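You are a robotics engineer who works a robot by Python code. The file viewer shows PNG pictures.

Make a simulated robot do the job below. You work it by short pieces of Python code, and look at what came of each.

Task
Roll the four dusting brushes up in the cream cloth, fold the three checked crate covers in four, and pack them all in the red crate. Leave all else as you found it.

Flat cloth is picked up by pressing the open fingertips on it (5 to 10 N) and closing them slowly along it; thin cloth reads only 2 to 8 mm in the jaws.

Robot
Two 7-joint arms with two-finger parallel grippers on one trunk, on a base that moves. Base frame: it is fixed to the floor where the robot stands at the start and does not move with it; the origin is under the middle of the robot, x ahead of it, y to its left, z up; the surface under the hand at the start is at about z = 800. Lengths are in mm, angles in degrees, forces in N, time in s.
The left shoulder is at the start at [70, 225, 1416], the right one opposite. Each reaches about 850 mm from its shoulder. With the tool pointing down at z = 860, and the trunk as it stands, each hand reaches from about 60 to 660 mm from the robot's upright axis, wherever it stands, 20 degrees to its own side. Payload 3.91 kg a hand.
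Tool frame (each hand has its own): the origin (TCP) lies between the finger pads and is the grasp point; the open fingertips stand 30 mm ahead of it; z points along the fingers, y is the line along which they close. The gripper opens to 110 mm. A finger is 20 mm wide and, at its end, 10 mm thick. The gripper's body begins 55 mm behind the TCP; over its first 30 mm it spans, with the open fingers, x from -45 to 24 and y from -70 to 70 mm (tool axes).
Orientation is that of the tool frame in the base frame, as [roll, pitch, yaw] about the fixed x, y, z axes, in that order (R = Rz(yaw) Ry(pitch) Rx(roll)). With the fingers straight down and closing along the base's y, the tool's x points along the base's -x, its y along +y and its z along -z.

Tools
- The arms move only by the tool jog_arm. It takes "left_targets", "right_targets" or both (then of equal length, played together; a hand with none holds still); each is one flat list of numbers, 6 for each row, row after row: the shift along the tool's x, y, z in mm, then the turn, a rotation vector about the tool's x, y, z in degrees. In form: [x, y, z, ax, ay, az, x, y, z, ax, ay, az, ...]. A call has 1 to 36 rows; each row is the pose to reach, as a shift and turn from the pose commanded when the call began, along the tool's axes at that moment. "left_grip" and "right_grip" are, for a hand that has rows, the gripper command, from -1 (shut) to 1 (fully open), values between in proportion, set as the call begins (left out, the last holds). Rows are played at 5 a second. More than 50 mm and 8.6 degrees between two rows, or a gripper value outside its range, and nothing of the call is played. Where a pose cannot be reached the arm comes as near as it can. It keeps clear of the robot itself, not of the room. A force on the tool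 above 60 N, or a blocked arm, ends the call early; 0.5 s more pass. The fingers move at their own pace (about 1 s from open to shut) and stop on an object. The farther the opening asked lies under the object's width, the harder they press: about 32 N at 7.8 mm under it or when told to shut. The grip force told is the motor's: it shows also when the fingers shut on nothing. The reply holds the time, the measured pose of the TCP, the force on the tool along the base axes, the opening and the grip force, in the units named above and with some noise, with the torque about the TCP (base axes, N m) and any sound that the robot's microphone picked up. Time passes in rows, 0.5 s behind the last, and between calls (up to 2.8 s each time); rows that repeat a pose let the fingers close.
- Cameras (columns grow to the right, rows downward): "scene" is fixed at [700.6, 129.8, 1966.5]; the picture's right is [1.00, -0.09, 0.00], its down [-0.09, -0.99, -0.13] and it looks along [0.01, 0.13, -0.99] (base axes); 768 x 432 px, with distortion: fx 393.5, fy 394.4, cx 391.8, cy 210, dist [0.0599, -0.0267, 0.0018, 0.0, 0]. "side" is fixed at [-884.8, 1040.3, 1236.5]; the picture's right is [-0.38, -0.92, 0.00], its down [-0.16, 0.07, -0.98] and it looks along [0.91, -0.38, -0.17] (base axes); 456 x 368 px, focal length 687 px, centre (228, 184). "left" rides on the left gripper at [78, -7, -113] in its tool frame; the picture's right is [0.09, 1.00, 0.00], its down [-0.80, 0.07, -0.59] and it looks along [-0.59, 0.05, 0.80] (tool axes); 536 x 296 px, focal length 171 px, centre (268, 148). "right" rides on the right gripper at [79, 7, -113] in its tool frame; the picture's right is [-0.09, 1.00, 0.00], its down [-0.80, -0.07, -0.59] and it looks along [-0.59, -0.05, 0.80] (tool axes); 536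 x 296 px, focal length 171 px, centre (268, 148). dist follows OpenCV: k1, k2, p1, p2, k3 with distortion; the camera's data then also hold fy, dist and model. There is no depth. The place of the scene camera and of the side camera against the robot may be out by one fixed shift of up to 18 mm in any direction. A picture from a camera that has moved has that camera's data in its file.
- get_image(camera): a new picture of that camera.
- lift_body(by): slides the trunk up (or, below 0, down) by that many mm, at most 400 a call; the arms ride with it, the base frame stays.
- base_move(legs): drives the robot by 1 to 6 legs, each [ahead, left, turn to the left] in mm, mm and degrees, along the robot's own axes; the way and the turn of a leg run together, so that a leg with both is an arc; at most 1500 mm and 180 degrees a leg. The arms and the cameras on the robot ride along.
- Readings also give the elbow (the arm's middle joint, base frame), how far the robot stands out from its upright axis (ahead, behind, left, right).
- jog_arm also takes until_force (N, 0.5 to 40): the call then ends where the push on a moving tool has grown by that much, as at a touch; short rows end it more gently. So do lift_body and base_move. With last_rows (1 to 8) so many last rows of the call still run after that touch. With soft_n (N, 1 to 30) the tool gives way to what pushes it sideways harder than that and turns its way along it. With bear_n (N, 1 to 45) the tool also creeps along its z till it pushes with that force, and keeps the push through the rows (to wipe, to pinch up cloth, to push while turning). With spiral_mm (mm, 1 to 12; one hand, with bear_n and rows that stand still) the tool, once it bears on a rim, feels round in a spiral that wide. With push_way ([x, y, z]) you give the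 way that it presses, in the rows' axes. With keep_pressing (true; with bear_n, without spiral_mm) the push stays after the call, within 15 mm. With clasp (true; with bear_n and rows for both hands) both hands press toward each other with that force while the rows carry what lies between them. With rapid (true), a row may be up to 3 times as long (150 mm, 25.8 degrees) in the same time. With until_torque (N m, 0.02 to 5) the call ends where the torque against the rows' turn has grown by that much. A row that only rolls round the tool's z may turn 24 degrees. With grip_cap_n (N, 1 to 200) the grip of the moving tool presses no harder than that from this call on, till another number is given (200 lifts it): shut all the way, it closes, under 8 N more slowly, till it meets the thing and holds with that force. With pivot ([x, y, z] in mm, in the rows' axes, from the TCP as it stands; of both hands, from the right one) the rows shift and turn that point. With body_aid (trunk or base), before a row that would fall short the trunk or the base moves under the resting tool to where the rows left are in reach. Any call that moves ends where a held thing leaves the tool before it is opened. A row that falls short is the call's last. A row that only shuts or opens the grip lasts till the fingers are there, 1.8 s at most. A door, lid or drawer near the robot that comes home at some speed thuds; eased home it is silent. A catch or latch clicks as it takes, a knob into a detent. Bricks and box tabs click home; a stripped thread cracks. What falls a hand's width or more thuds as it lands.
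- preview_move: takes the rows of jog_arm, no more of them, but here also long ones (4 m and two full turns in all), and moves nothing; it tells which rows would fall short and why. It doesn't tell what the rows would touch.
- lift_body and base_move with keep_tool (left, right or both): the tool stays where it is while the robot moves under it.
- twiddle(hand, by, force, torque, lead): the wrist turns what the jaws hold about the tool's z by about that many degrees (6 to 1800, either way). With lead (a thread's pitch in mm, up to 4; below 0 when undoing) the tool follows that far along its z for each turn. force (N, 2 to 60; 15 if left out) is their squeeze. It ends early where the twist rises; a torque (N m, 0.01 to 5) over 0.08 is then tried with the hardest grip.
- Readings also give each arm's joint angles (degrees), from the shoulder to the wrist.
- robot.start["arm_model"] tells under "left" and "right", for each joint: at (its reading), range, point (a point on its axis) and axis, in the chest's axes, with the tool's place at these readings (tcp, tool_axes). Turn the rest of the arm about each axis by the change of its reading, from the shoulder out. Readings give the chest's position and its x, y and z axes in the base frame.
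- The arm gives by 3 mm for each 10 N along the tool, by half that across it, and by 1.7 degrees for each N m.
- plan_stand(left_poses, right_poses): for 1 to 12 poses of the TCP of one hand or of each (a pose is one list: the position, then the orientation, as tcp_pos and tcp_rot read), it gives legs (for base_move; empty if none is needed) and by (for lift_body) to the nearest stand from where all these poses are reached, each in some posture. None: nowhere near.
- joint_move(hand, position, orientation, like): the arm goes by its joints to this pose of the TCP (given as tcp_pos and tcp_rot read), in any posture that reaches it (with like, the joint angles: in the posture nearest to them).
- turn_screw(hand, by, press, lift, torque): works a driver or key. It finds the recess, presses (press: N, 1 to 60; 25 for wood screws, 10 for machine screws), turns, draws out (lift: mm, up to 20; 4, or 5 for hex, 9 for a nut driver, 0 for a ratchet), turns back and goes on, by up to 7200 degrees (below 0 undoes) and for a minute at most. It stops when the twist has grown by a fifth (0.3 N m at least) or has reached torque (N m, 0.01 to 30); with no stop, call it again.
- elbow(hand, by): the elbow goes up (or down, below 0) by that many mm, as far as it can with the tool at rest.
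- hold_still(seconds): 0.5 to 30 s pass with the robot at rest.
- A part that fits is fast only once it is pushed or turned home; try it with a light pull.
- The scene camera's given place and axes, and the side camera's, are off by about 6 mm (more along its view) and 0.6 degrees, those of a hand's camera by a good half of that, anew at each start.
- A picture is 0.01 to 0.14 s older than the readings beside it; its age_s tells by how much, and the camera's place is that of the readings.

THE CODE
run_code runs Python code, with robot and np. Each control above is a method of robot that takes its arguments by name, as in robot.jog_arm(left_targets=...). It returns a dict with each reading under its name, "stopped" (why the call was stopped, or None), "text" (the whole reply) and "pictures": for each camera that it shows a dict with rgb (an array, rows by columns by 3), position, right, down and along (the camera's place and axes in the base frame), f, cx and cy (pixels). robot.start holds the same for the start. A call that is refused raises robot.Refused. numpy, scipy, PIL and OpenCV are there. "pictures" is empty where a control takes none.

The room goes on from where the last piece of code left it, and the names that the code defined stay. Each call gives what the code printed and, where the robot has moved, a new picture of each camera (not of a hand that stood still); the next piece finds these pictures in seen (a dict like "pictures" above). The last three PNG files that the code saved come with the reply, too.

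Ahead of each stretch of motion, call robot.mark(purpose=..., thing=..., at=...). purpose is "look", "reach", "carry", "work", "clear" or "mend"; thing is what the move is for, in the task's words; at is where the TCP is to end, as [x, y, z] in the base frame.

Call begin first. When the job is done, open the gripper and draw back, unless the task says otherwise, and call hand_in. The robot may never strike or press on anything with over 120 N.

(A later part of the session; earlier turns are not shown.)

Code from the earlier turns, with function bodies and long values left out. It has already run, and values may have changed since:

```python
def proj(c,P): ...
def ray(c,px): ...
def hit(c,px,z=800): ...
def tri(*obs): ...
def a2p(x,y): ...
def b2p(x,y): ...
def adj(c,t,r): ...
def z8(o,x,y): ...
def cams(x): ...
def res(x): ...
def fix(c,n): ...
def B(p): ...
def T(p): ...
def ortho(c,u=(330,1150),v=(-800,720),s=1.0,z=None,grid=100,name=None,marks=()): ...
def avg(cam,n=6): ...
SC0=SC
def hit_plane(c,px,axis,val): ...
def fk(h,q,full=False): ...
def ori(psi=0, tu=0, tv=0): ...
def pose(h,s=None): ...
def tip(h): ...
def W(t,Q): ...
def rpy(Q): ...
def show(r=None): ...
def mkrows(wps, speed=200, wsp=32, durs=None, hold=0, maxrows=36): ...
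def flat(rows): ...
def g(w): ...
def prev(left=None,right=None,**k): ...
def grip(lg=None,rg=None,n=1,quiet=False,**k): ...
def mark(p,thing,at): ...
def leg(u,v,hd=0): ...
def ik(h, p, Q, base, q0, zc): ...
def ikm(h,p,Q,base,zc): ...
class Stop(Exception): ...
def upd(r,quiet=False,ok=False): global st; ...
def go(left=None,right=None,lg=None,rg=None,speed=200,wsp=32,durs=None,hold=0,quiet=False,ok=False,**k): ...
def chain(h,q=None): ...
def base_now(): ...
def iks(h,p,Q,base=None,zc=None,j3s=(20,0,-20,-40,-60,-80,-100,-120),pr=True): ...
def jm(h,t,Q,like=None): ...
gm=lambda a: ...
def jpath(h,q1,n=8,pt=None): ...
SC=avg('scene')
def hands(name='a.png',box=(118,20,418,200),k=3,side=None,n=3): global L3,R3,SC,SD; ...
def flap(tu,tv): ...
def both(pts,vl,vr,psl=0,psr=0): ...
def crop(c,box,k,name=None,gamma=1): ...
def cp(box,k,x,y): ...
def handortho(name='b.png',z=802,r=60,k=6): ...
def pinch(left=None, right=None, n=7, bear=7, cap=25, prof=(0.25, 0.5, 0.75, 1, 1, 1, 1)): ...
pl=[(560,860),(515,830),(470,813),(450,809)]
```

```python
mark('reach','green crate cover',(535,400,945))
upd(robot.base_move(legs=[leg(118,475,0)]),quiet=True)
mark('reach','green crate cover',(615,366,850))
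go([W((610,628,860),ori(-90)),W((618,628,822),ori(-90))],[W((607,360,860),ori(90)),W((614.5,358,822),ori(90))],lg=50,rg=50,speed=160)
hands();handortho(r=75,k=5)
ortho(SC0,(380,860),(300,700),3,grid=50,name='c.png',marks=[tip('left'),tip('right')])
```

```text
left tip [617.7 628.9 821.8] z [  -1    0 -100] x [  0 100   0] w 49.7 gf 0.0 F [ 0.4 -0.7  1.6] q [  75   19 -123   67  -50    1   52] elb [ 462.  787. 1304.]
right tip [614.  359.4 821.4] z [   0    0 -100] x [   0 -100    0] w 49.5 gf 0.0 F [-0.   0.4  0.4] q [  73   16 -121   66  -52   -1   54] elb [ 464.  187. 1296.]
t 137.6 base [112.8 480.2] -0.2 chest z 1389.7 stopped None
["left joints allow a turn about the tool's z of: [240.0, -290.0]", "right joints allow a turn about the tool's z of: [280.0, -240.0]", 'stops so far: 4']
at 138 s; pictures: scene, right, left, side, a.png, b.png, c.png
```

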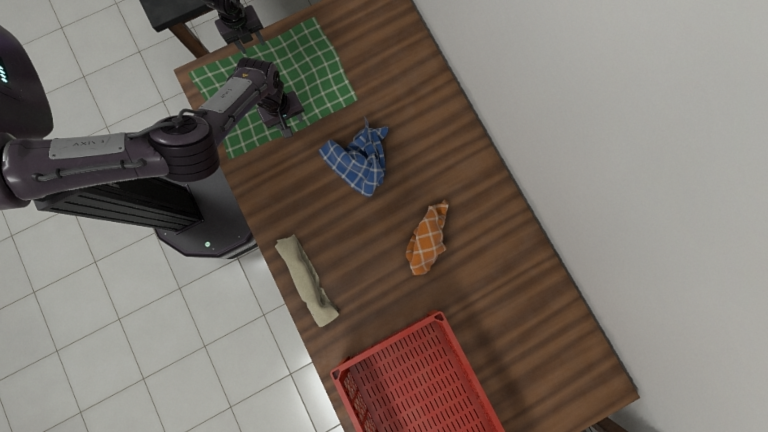

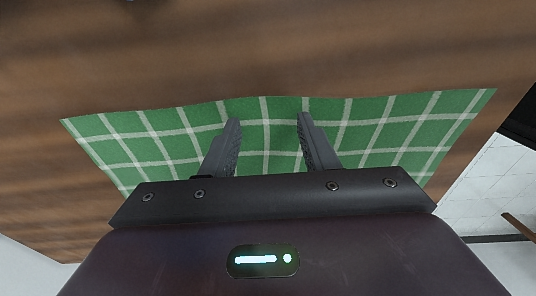

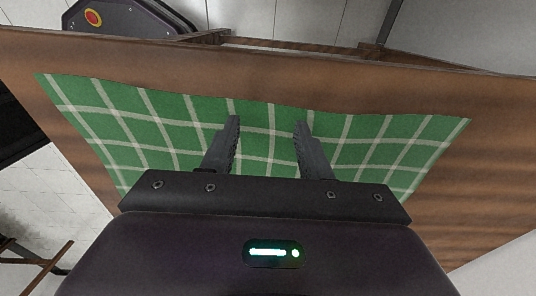

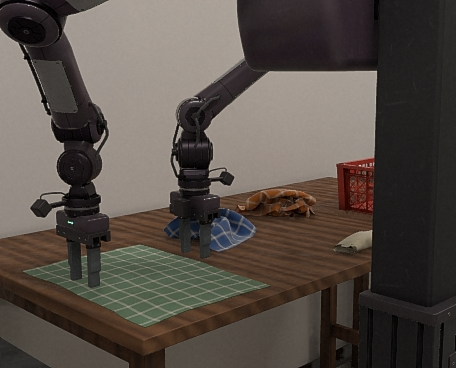

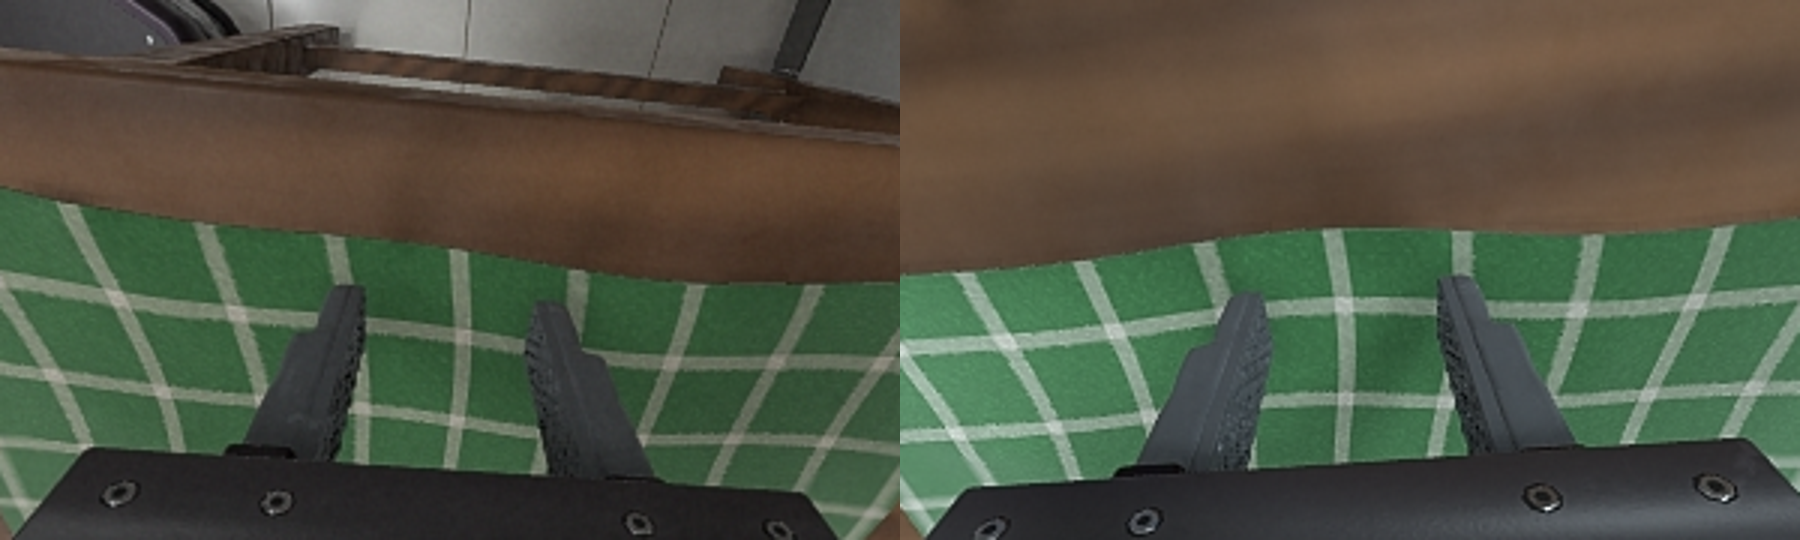

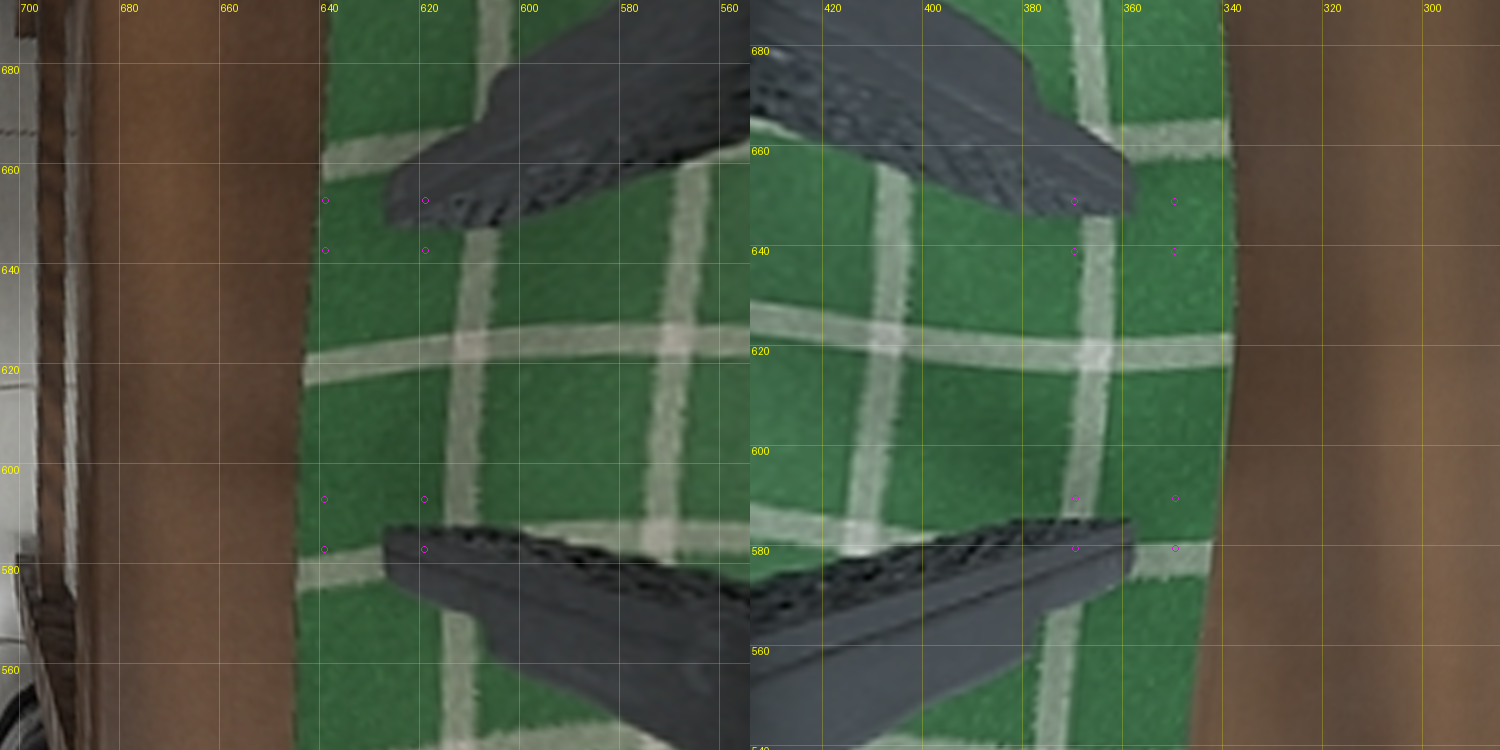

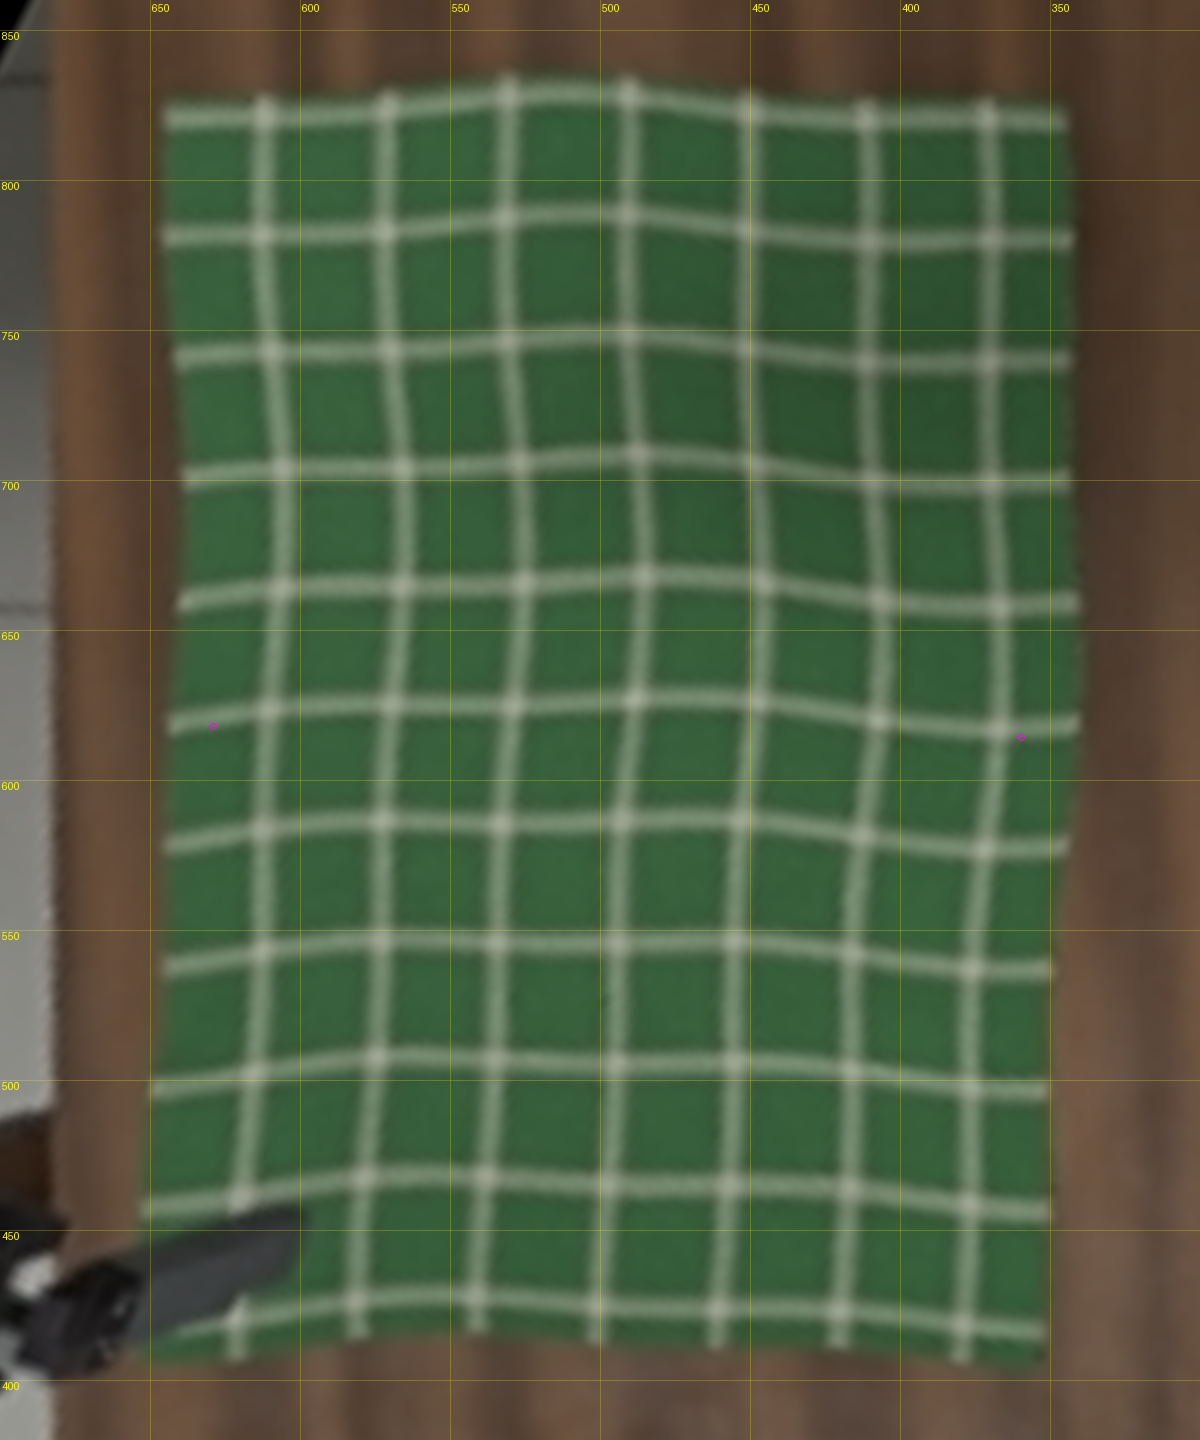

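```python
go([W((617.3,625,799.8),ori(-90))],[W((615,358,799.3),ori(90))],speed=40)
mark('work','fold the green crate cover in half',(615,358,831))
pinch((0,0),(0,0))
hands(side=(10,190,290,335))
```

```text
left tip [618.  624.9 802.3] z [   1    0 -100] x [  0 100   0] w 49.7 gf 0.1 F [3.  2.3 5.9] q [  72   17 -123   62  -48    0   51] elb [ 460.  774. 1289.]
right tip [615.1 357.6 801.7] z [   0    0 -100] x [   0 -100    0] w 49.5 gf 0.2 F [ 0.4 -0.4  3.9] q [  71   14 -121   61  -50    0   52] elb [ 462.  197. 1283.]
t 138.8 base [112.8 480.2] -0.2 chest z 1389.9 stopped None
["left joints allow a turn about the tool's z of: [240.0, -280.0]", "right joints allow a turn about the tool's z of: [270.0, -240.0]", 'stops so far: 4']
left tip [618.4 624.6 802.2] z [   0    0 -100] x [ -1 100   0] w 2.4 gf 24.5 F [ 1.9 -1.3  7.2] q [  72   17 -123   62  -48    1   51] elb [ 460.  774. 1288.]
right tip [616.3 357.9 801.5] z [   0    0 -100] x [   0 -100    0] w 2.4 gf 32.4 F [-0.5 -0.4  6.7] q [  71   14 -121   60  -50    0   52] elb [ 461.  198. 1282.]
t 141.9 base [112.8 480.2] -0.2 chest z 1389.7 stopped None
["left joints allow a turn about the tool's z of: [240.0, -280.0]", "right joints allow a turn about the tool's z of: [270.0, -240.0]", 'stops so far: 4']
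at 142 s; pictures: scene, right, left, side, a.png
```

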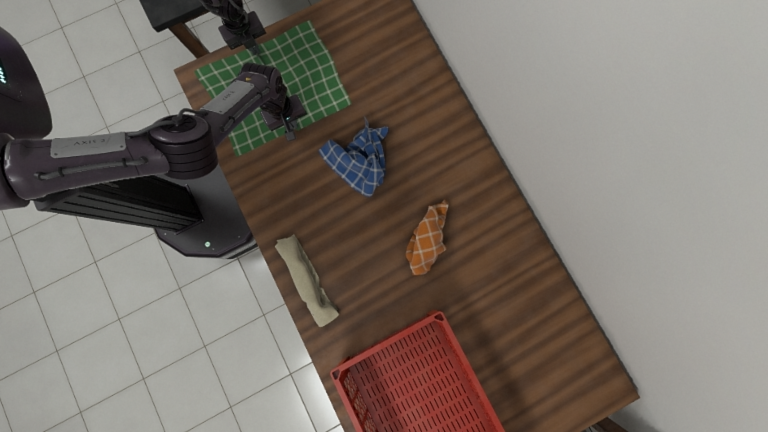

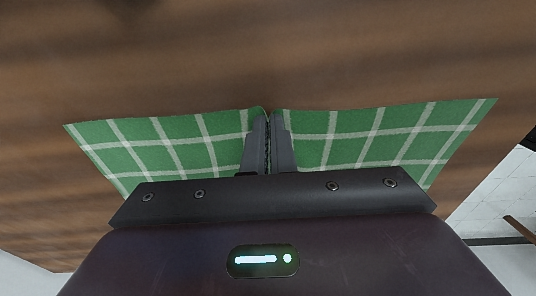

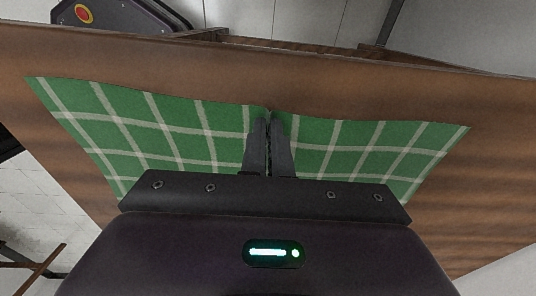

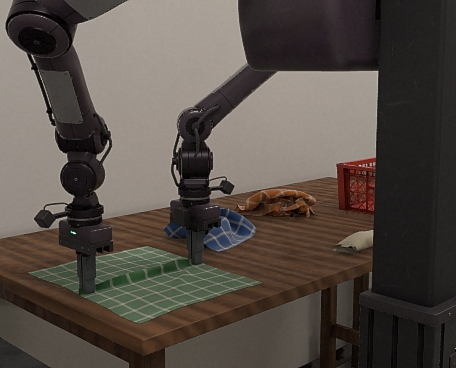

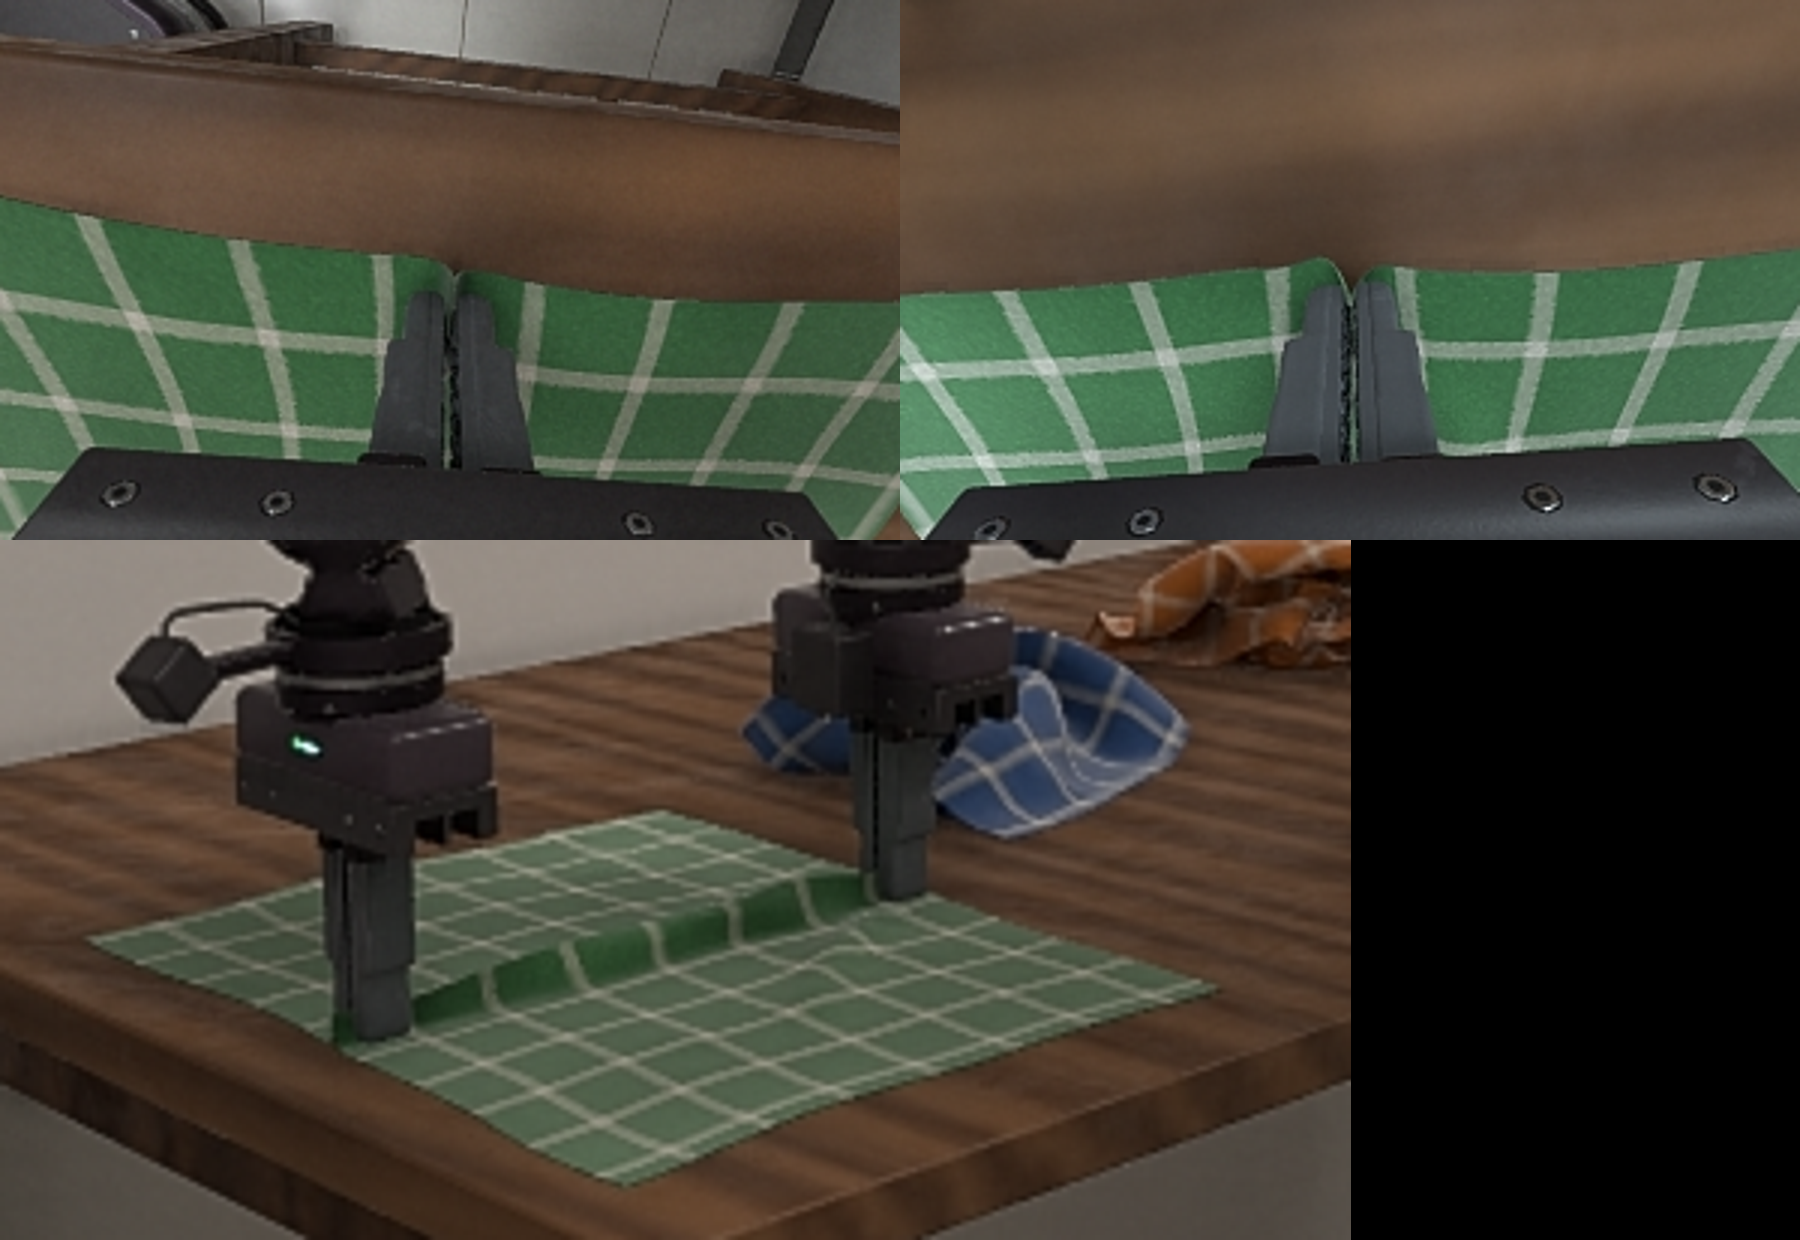

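```python
mark('work','fold the green crate cover in half',(700,358,1035))
go([W((625,624.6,900),ori(-90)),W((700,624.6,1005),ori(-90))],[W((624,357.6,900),ori(90)),W((700,357.6,1005),ori(90))],speed=150)
hands(side=(10,90,290,300))
```

```text
left tip [ 698.7  623.8 1002.8] z [   0    0 -100] x [  0 100   0] w 2.4 gf 24.5 F [ 0.6 -0.  -0.1] q [  93   20 -116   67  -68   12   49] elb [ 475.  787. 1398.]
right tip [ 699.3  357.3 1002.2] z [   0    0 -100] x [  -1 -100    0] w 2.2 gf 31.8 F [-1.   0.8 -1.3] q [  92   16 -114   64  -70   11   50] elb [ 480.  188. 1392.]
t 144.9 base [112.8 480.2] -0.2 chest z 1388.8 stopped None
["left joints allow a turn about the tool's z of: [240.0, -130.0]", "right joints allow a turn about the tool's z of: [130.0, -240.0]", 'stops so far: 4']
at 146 s; pictures: scene, right, left, side, a.png
```

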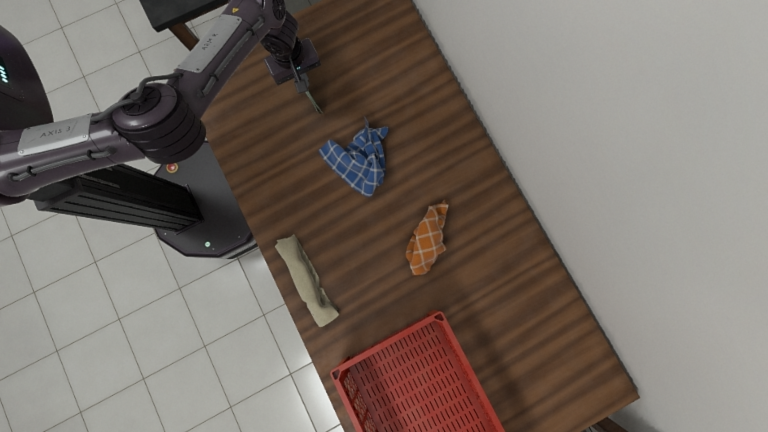

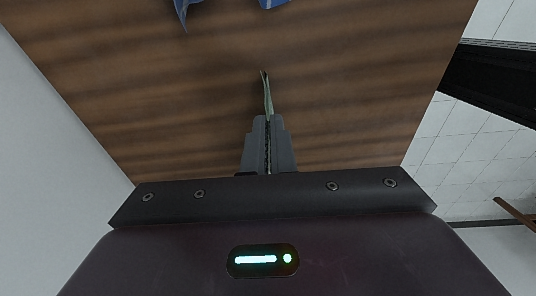

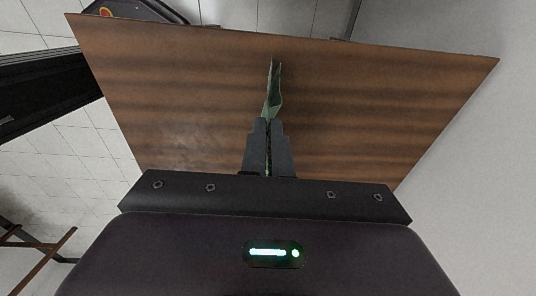

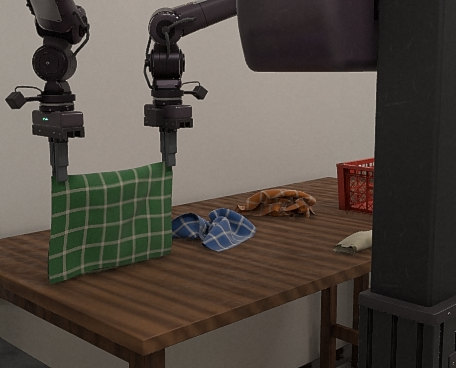

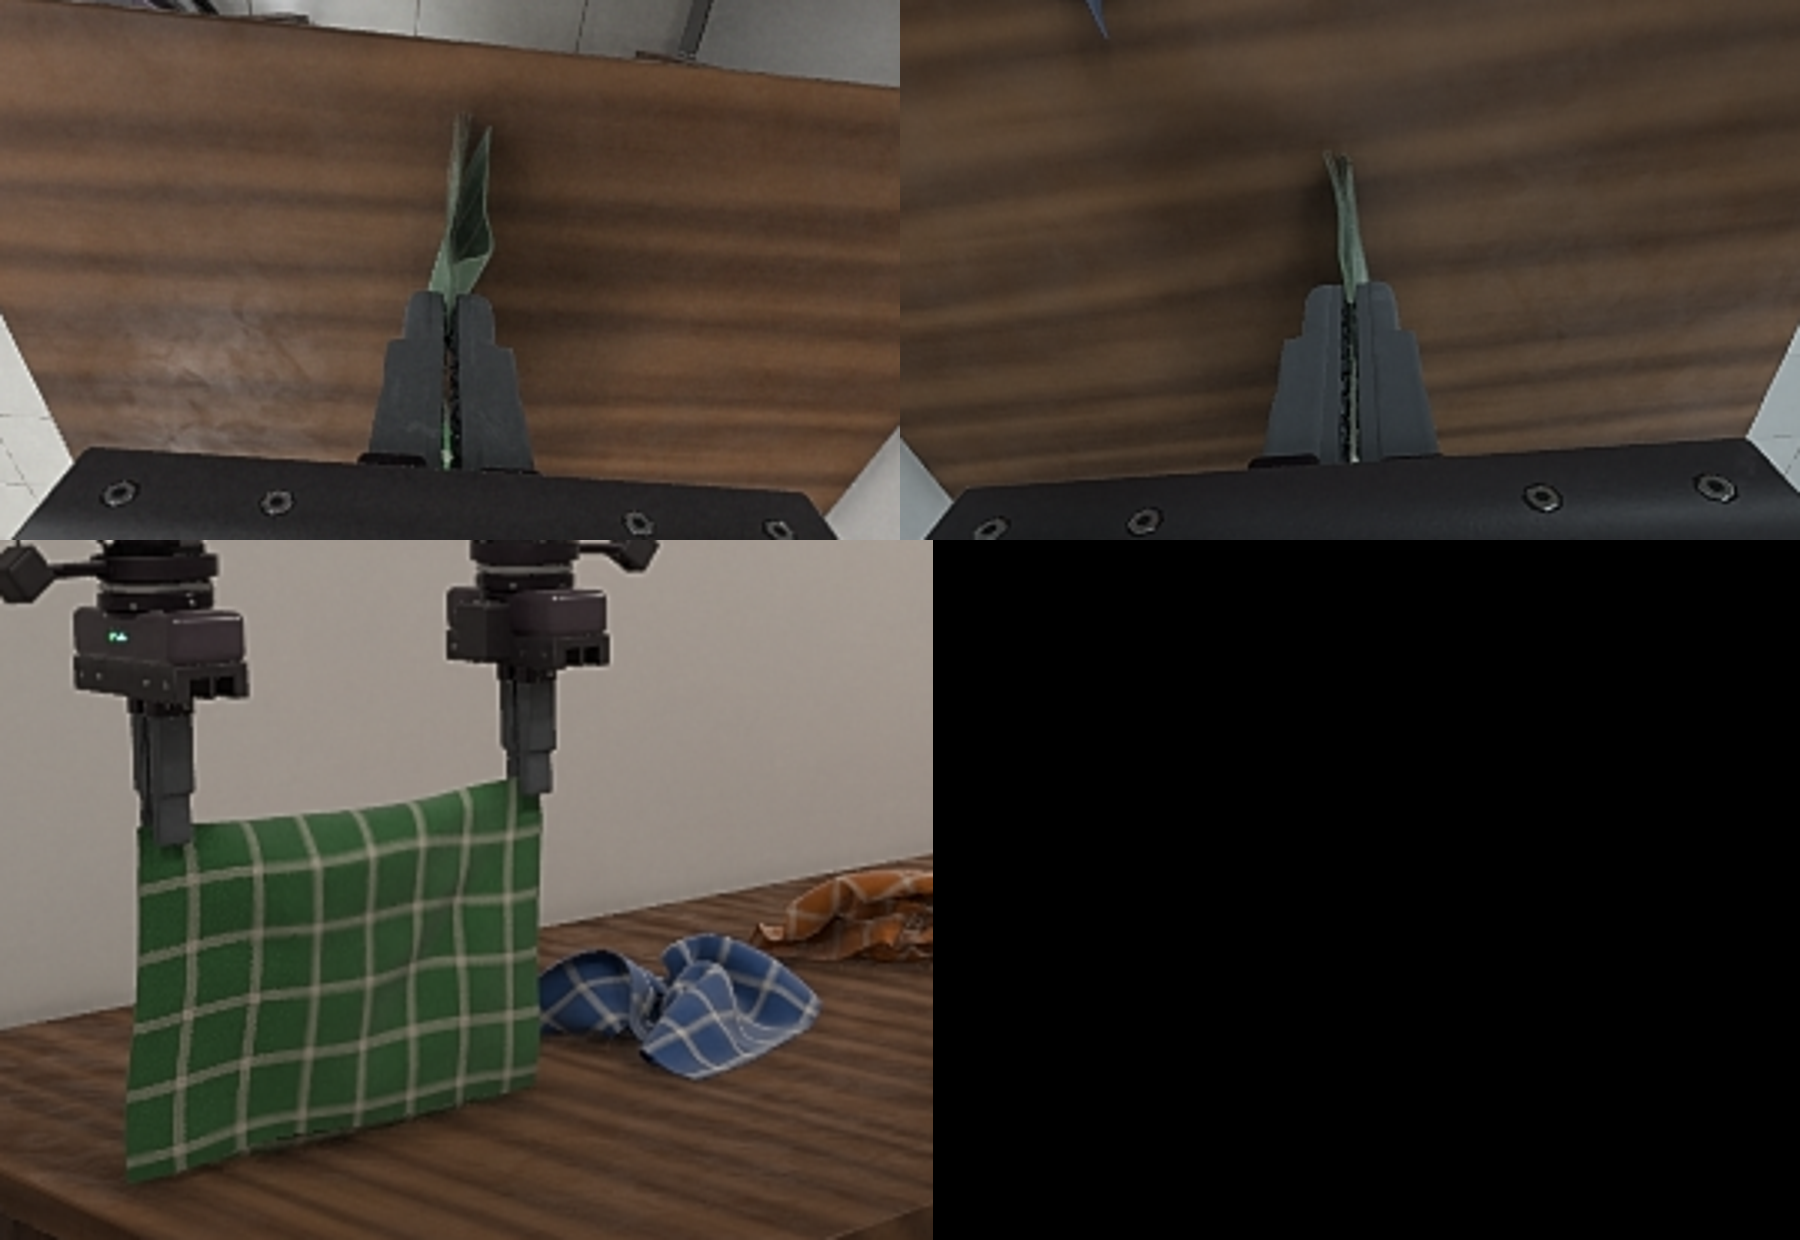

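```python
mark('work','fold the green crate cover in half',(440,358,845))
pl=[(650,977,8),(550,892,24),(458,820,38)]
go([W((p[0],624.3,p[1]),ori(-90,p[2])) for p in pl],[W((p[0],357.5,p[1]),ori(90,p[2])) for p in pl],speed=130)
mark('clear','green crate cover',(420,358,900))
grip(lg=26,rg=26,quiet=True)
go([W((432,624.3,850),ori(-90,32))],[W((432,357.5,850),ori(90,32))],speed=90)
hands(side=(10,190,290,335))
ortho(SC,(380,760),(300,700),3,grid=50,name='c.png')
```

```text
left tip [457.6 625.7 820.1] z [ 61   0 -79] x [  1 100   0] w 2.4 gf 23.7 F [ 2.3 -0.8 -4. ] q [  62   32 -147  107   29  -66   19] elb [ 406.  854. 1251.]
right tip [457.6 356.4 819.8] z [ 62   0 -79] x [   0 -100    0] w 2.2 gf 32.1 F [0.7 1.4 0.4] q [  65   25 -147  106   11  -70   39] elb [ 431.  138. 1257.]
t 150.0 base [112.8 480.2] -0.2 chest z 1389.1 stopped None
["left joints allow a turn about the tool's z of: [190.0, -270.0]", "right joints allow a turn about the tool's z of: [270.0, -210.0]", 'stops so far: 4']
left tip [432.3 624.3 850. ] z [ 53   0 -85] x [  0 100   0] w 26.4 gf 0.1 F [ 3.6 -2.4 -2. ] q [  57   43 -136  116   23  -67   10] elb [ 370.  899. 1254.]
right tip [432.1 357.4 849.9] z [ 53   0 -85] x [   0 -100    0] w 26.4 gf 0.0 F [ 1.   0.9 -0.9] q [  64   35 -138  116    2  -70   36] elb [ 408.   93. 1264.]
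t 152.5 base [112.8 480.2] -0.2 chest z 1388.6 stopped None
["left joints allow a turn about the tool's z of: [220.0, -270.0]", "right joints allow a turn about the tool's z of: [280.0, -260.0]", 'stops so far: 4']
at 152 s; pictures: scene, right, left, side, a.png, c.png
```

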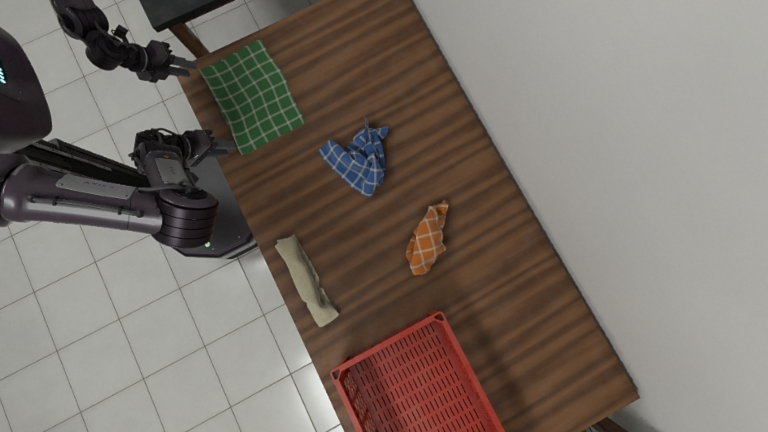

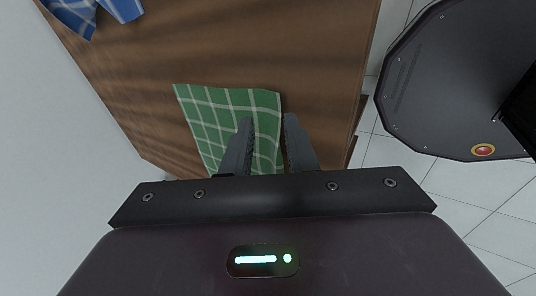

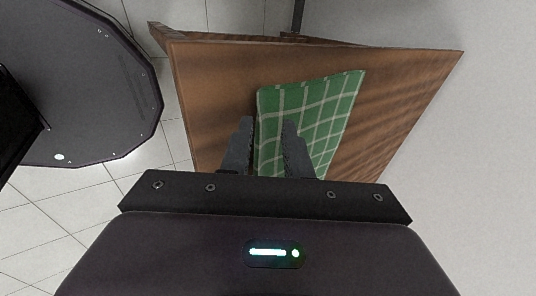

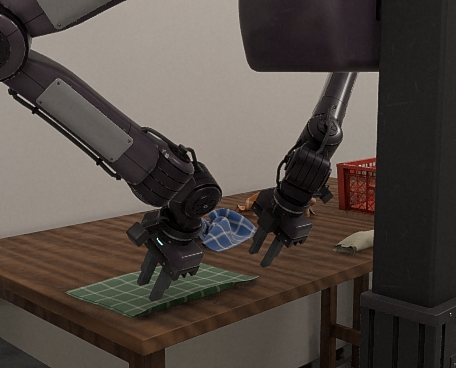

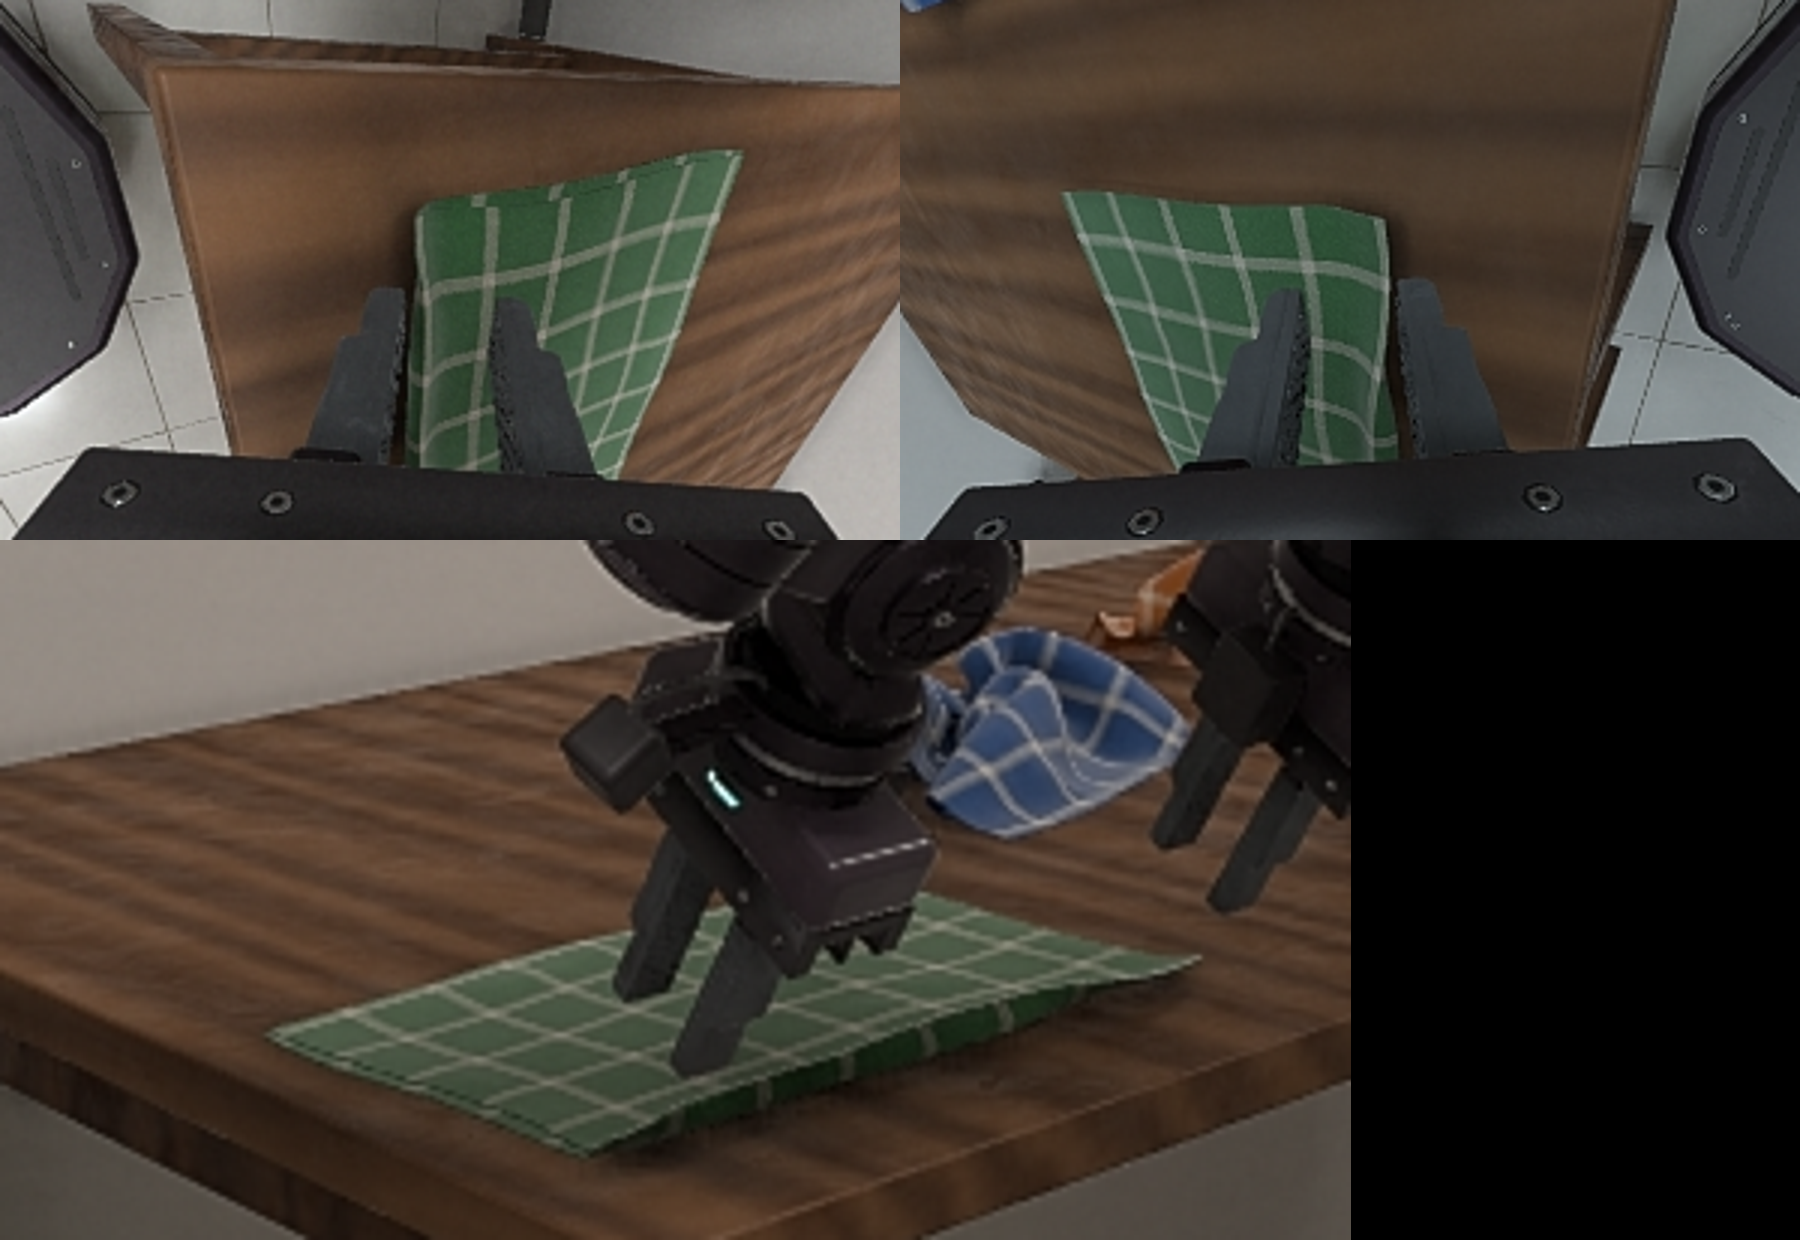

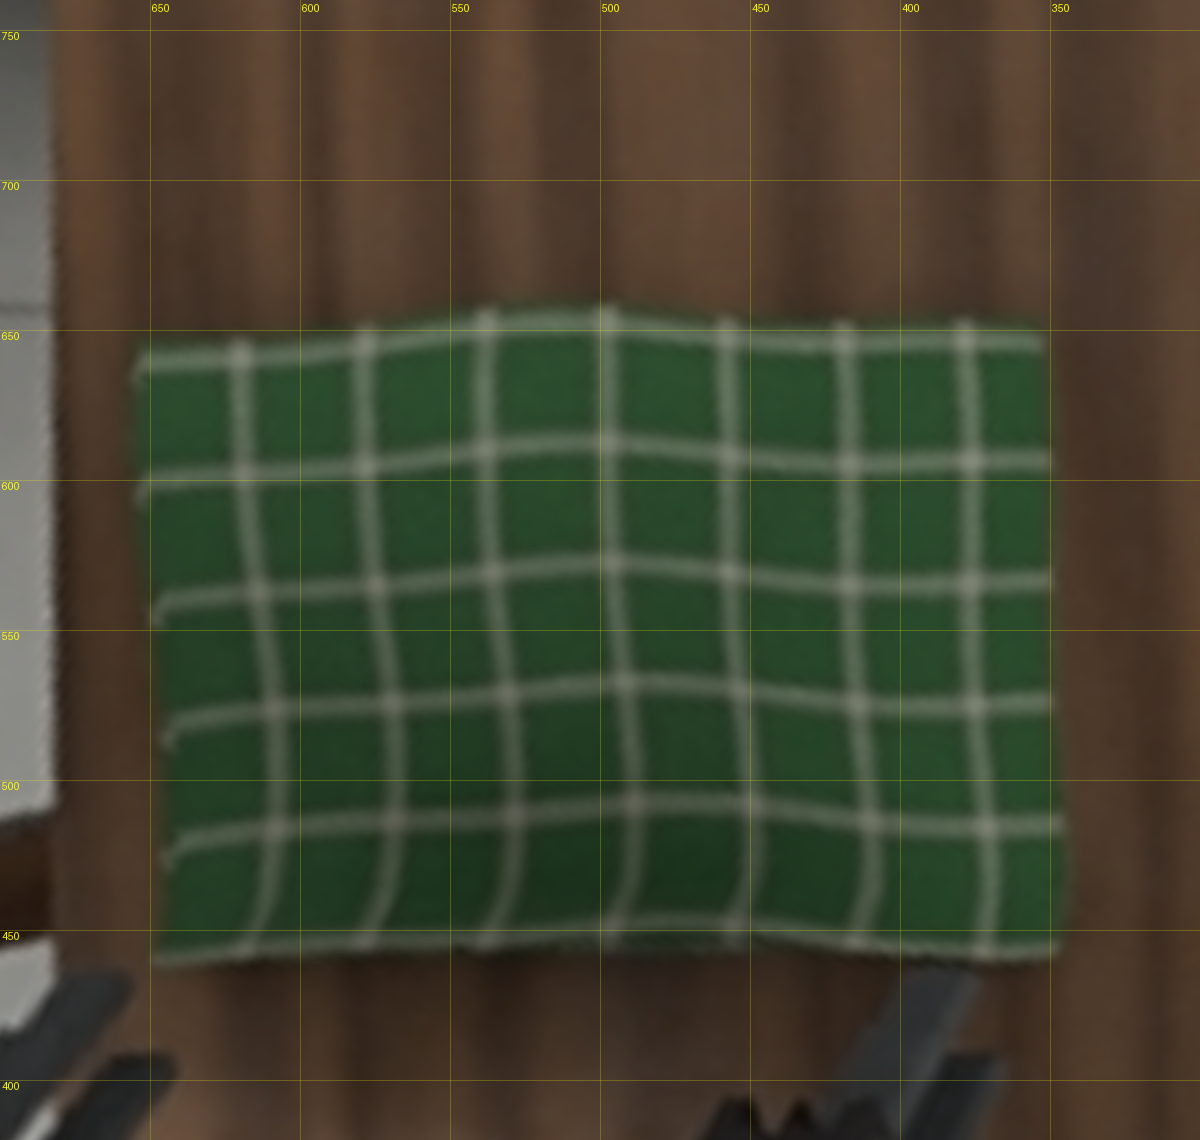

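```python
mark('reach','green crate cover',(466,492,858))
go([W((540,610,875),ori(-125,10)),W((630,520,860),ori(-172)),W((638,501,828),ori(-179))],[W((440,400,870),ori(55,10)),W((460,475,860),ori(8)),W((466,492,835),ori(1))],lg=50,rg=50,speed=170,wsp=40)
hands();handortho(r=170,k=2.5,z=804)
```

```text
left tip [638.3 500.2 827.7] z [   0    0 -100] x [100   2   0] w 50.4 gf 0.0 F [ 2.2 -0.9 -0.5] q [  64    0 -101   42  -63  -10  -47] elb [ 454.  682. 1254.]
right tip [466.4 491.9 835.1] z [   0    0 -100] x [-100   -2    0] w 50.4 gf 0.0 F [0.2 0.3 0.7] q [ 47  12 -87  80 -74 -40 150] elb [ 404.  212. 1186.]
t 156.5 base [112.8 480.2] -0.2 chest z 1389.3 stopped None
["left joints allow a turn about the tool's z of: [160.0, -310.0]", "right joints allow a turn about the tool's z of: [190.0, -360.0]", 'stops so far: 4']
at 157 s; pictures: scene, right, left, side, a.png, b.png
```

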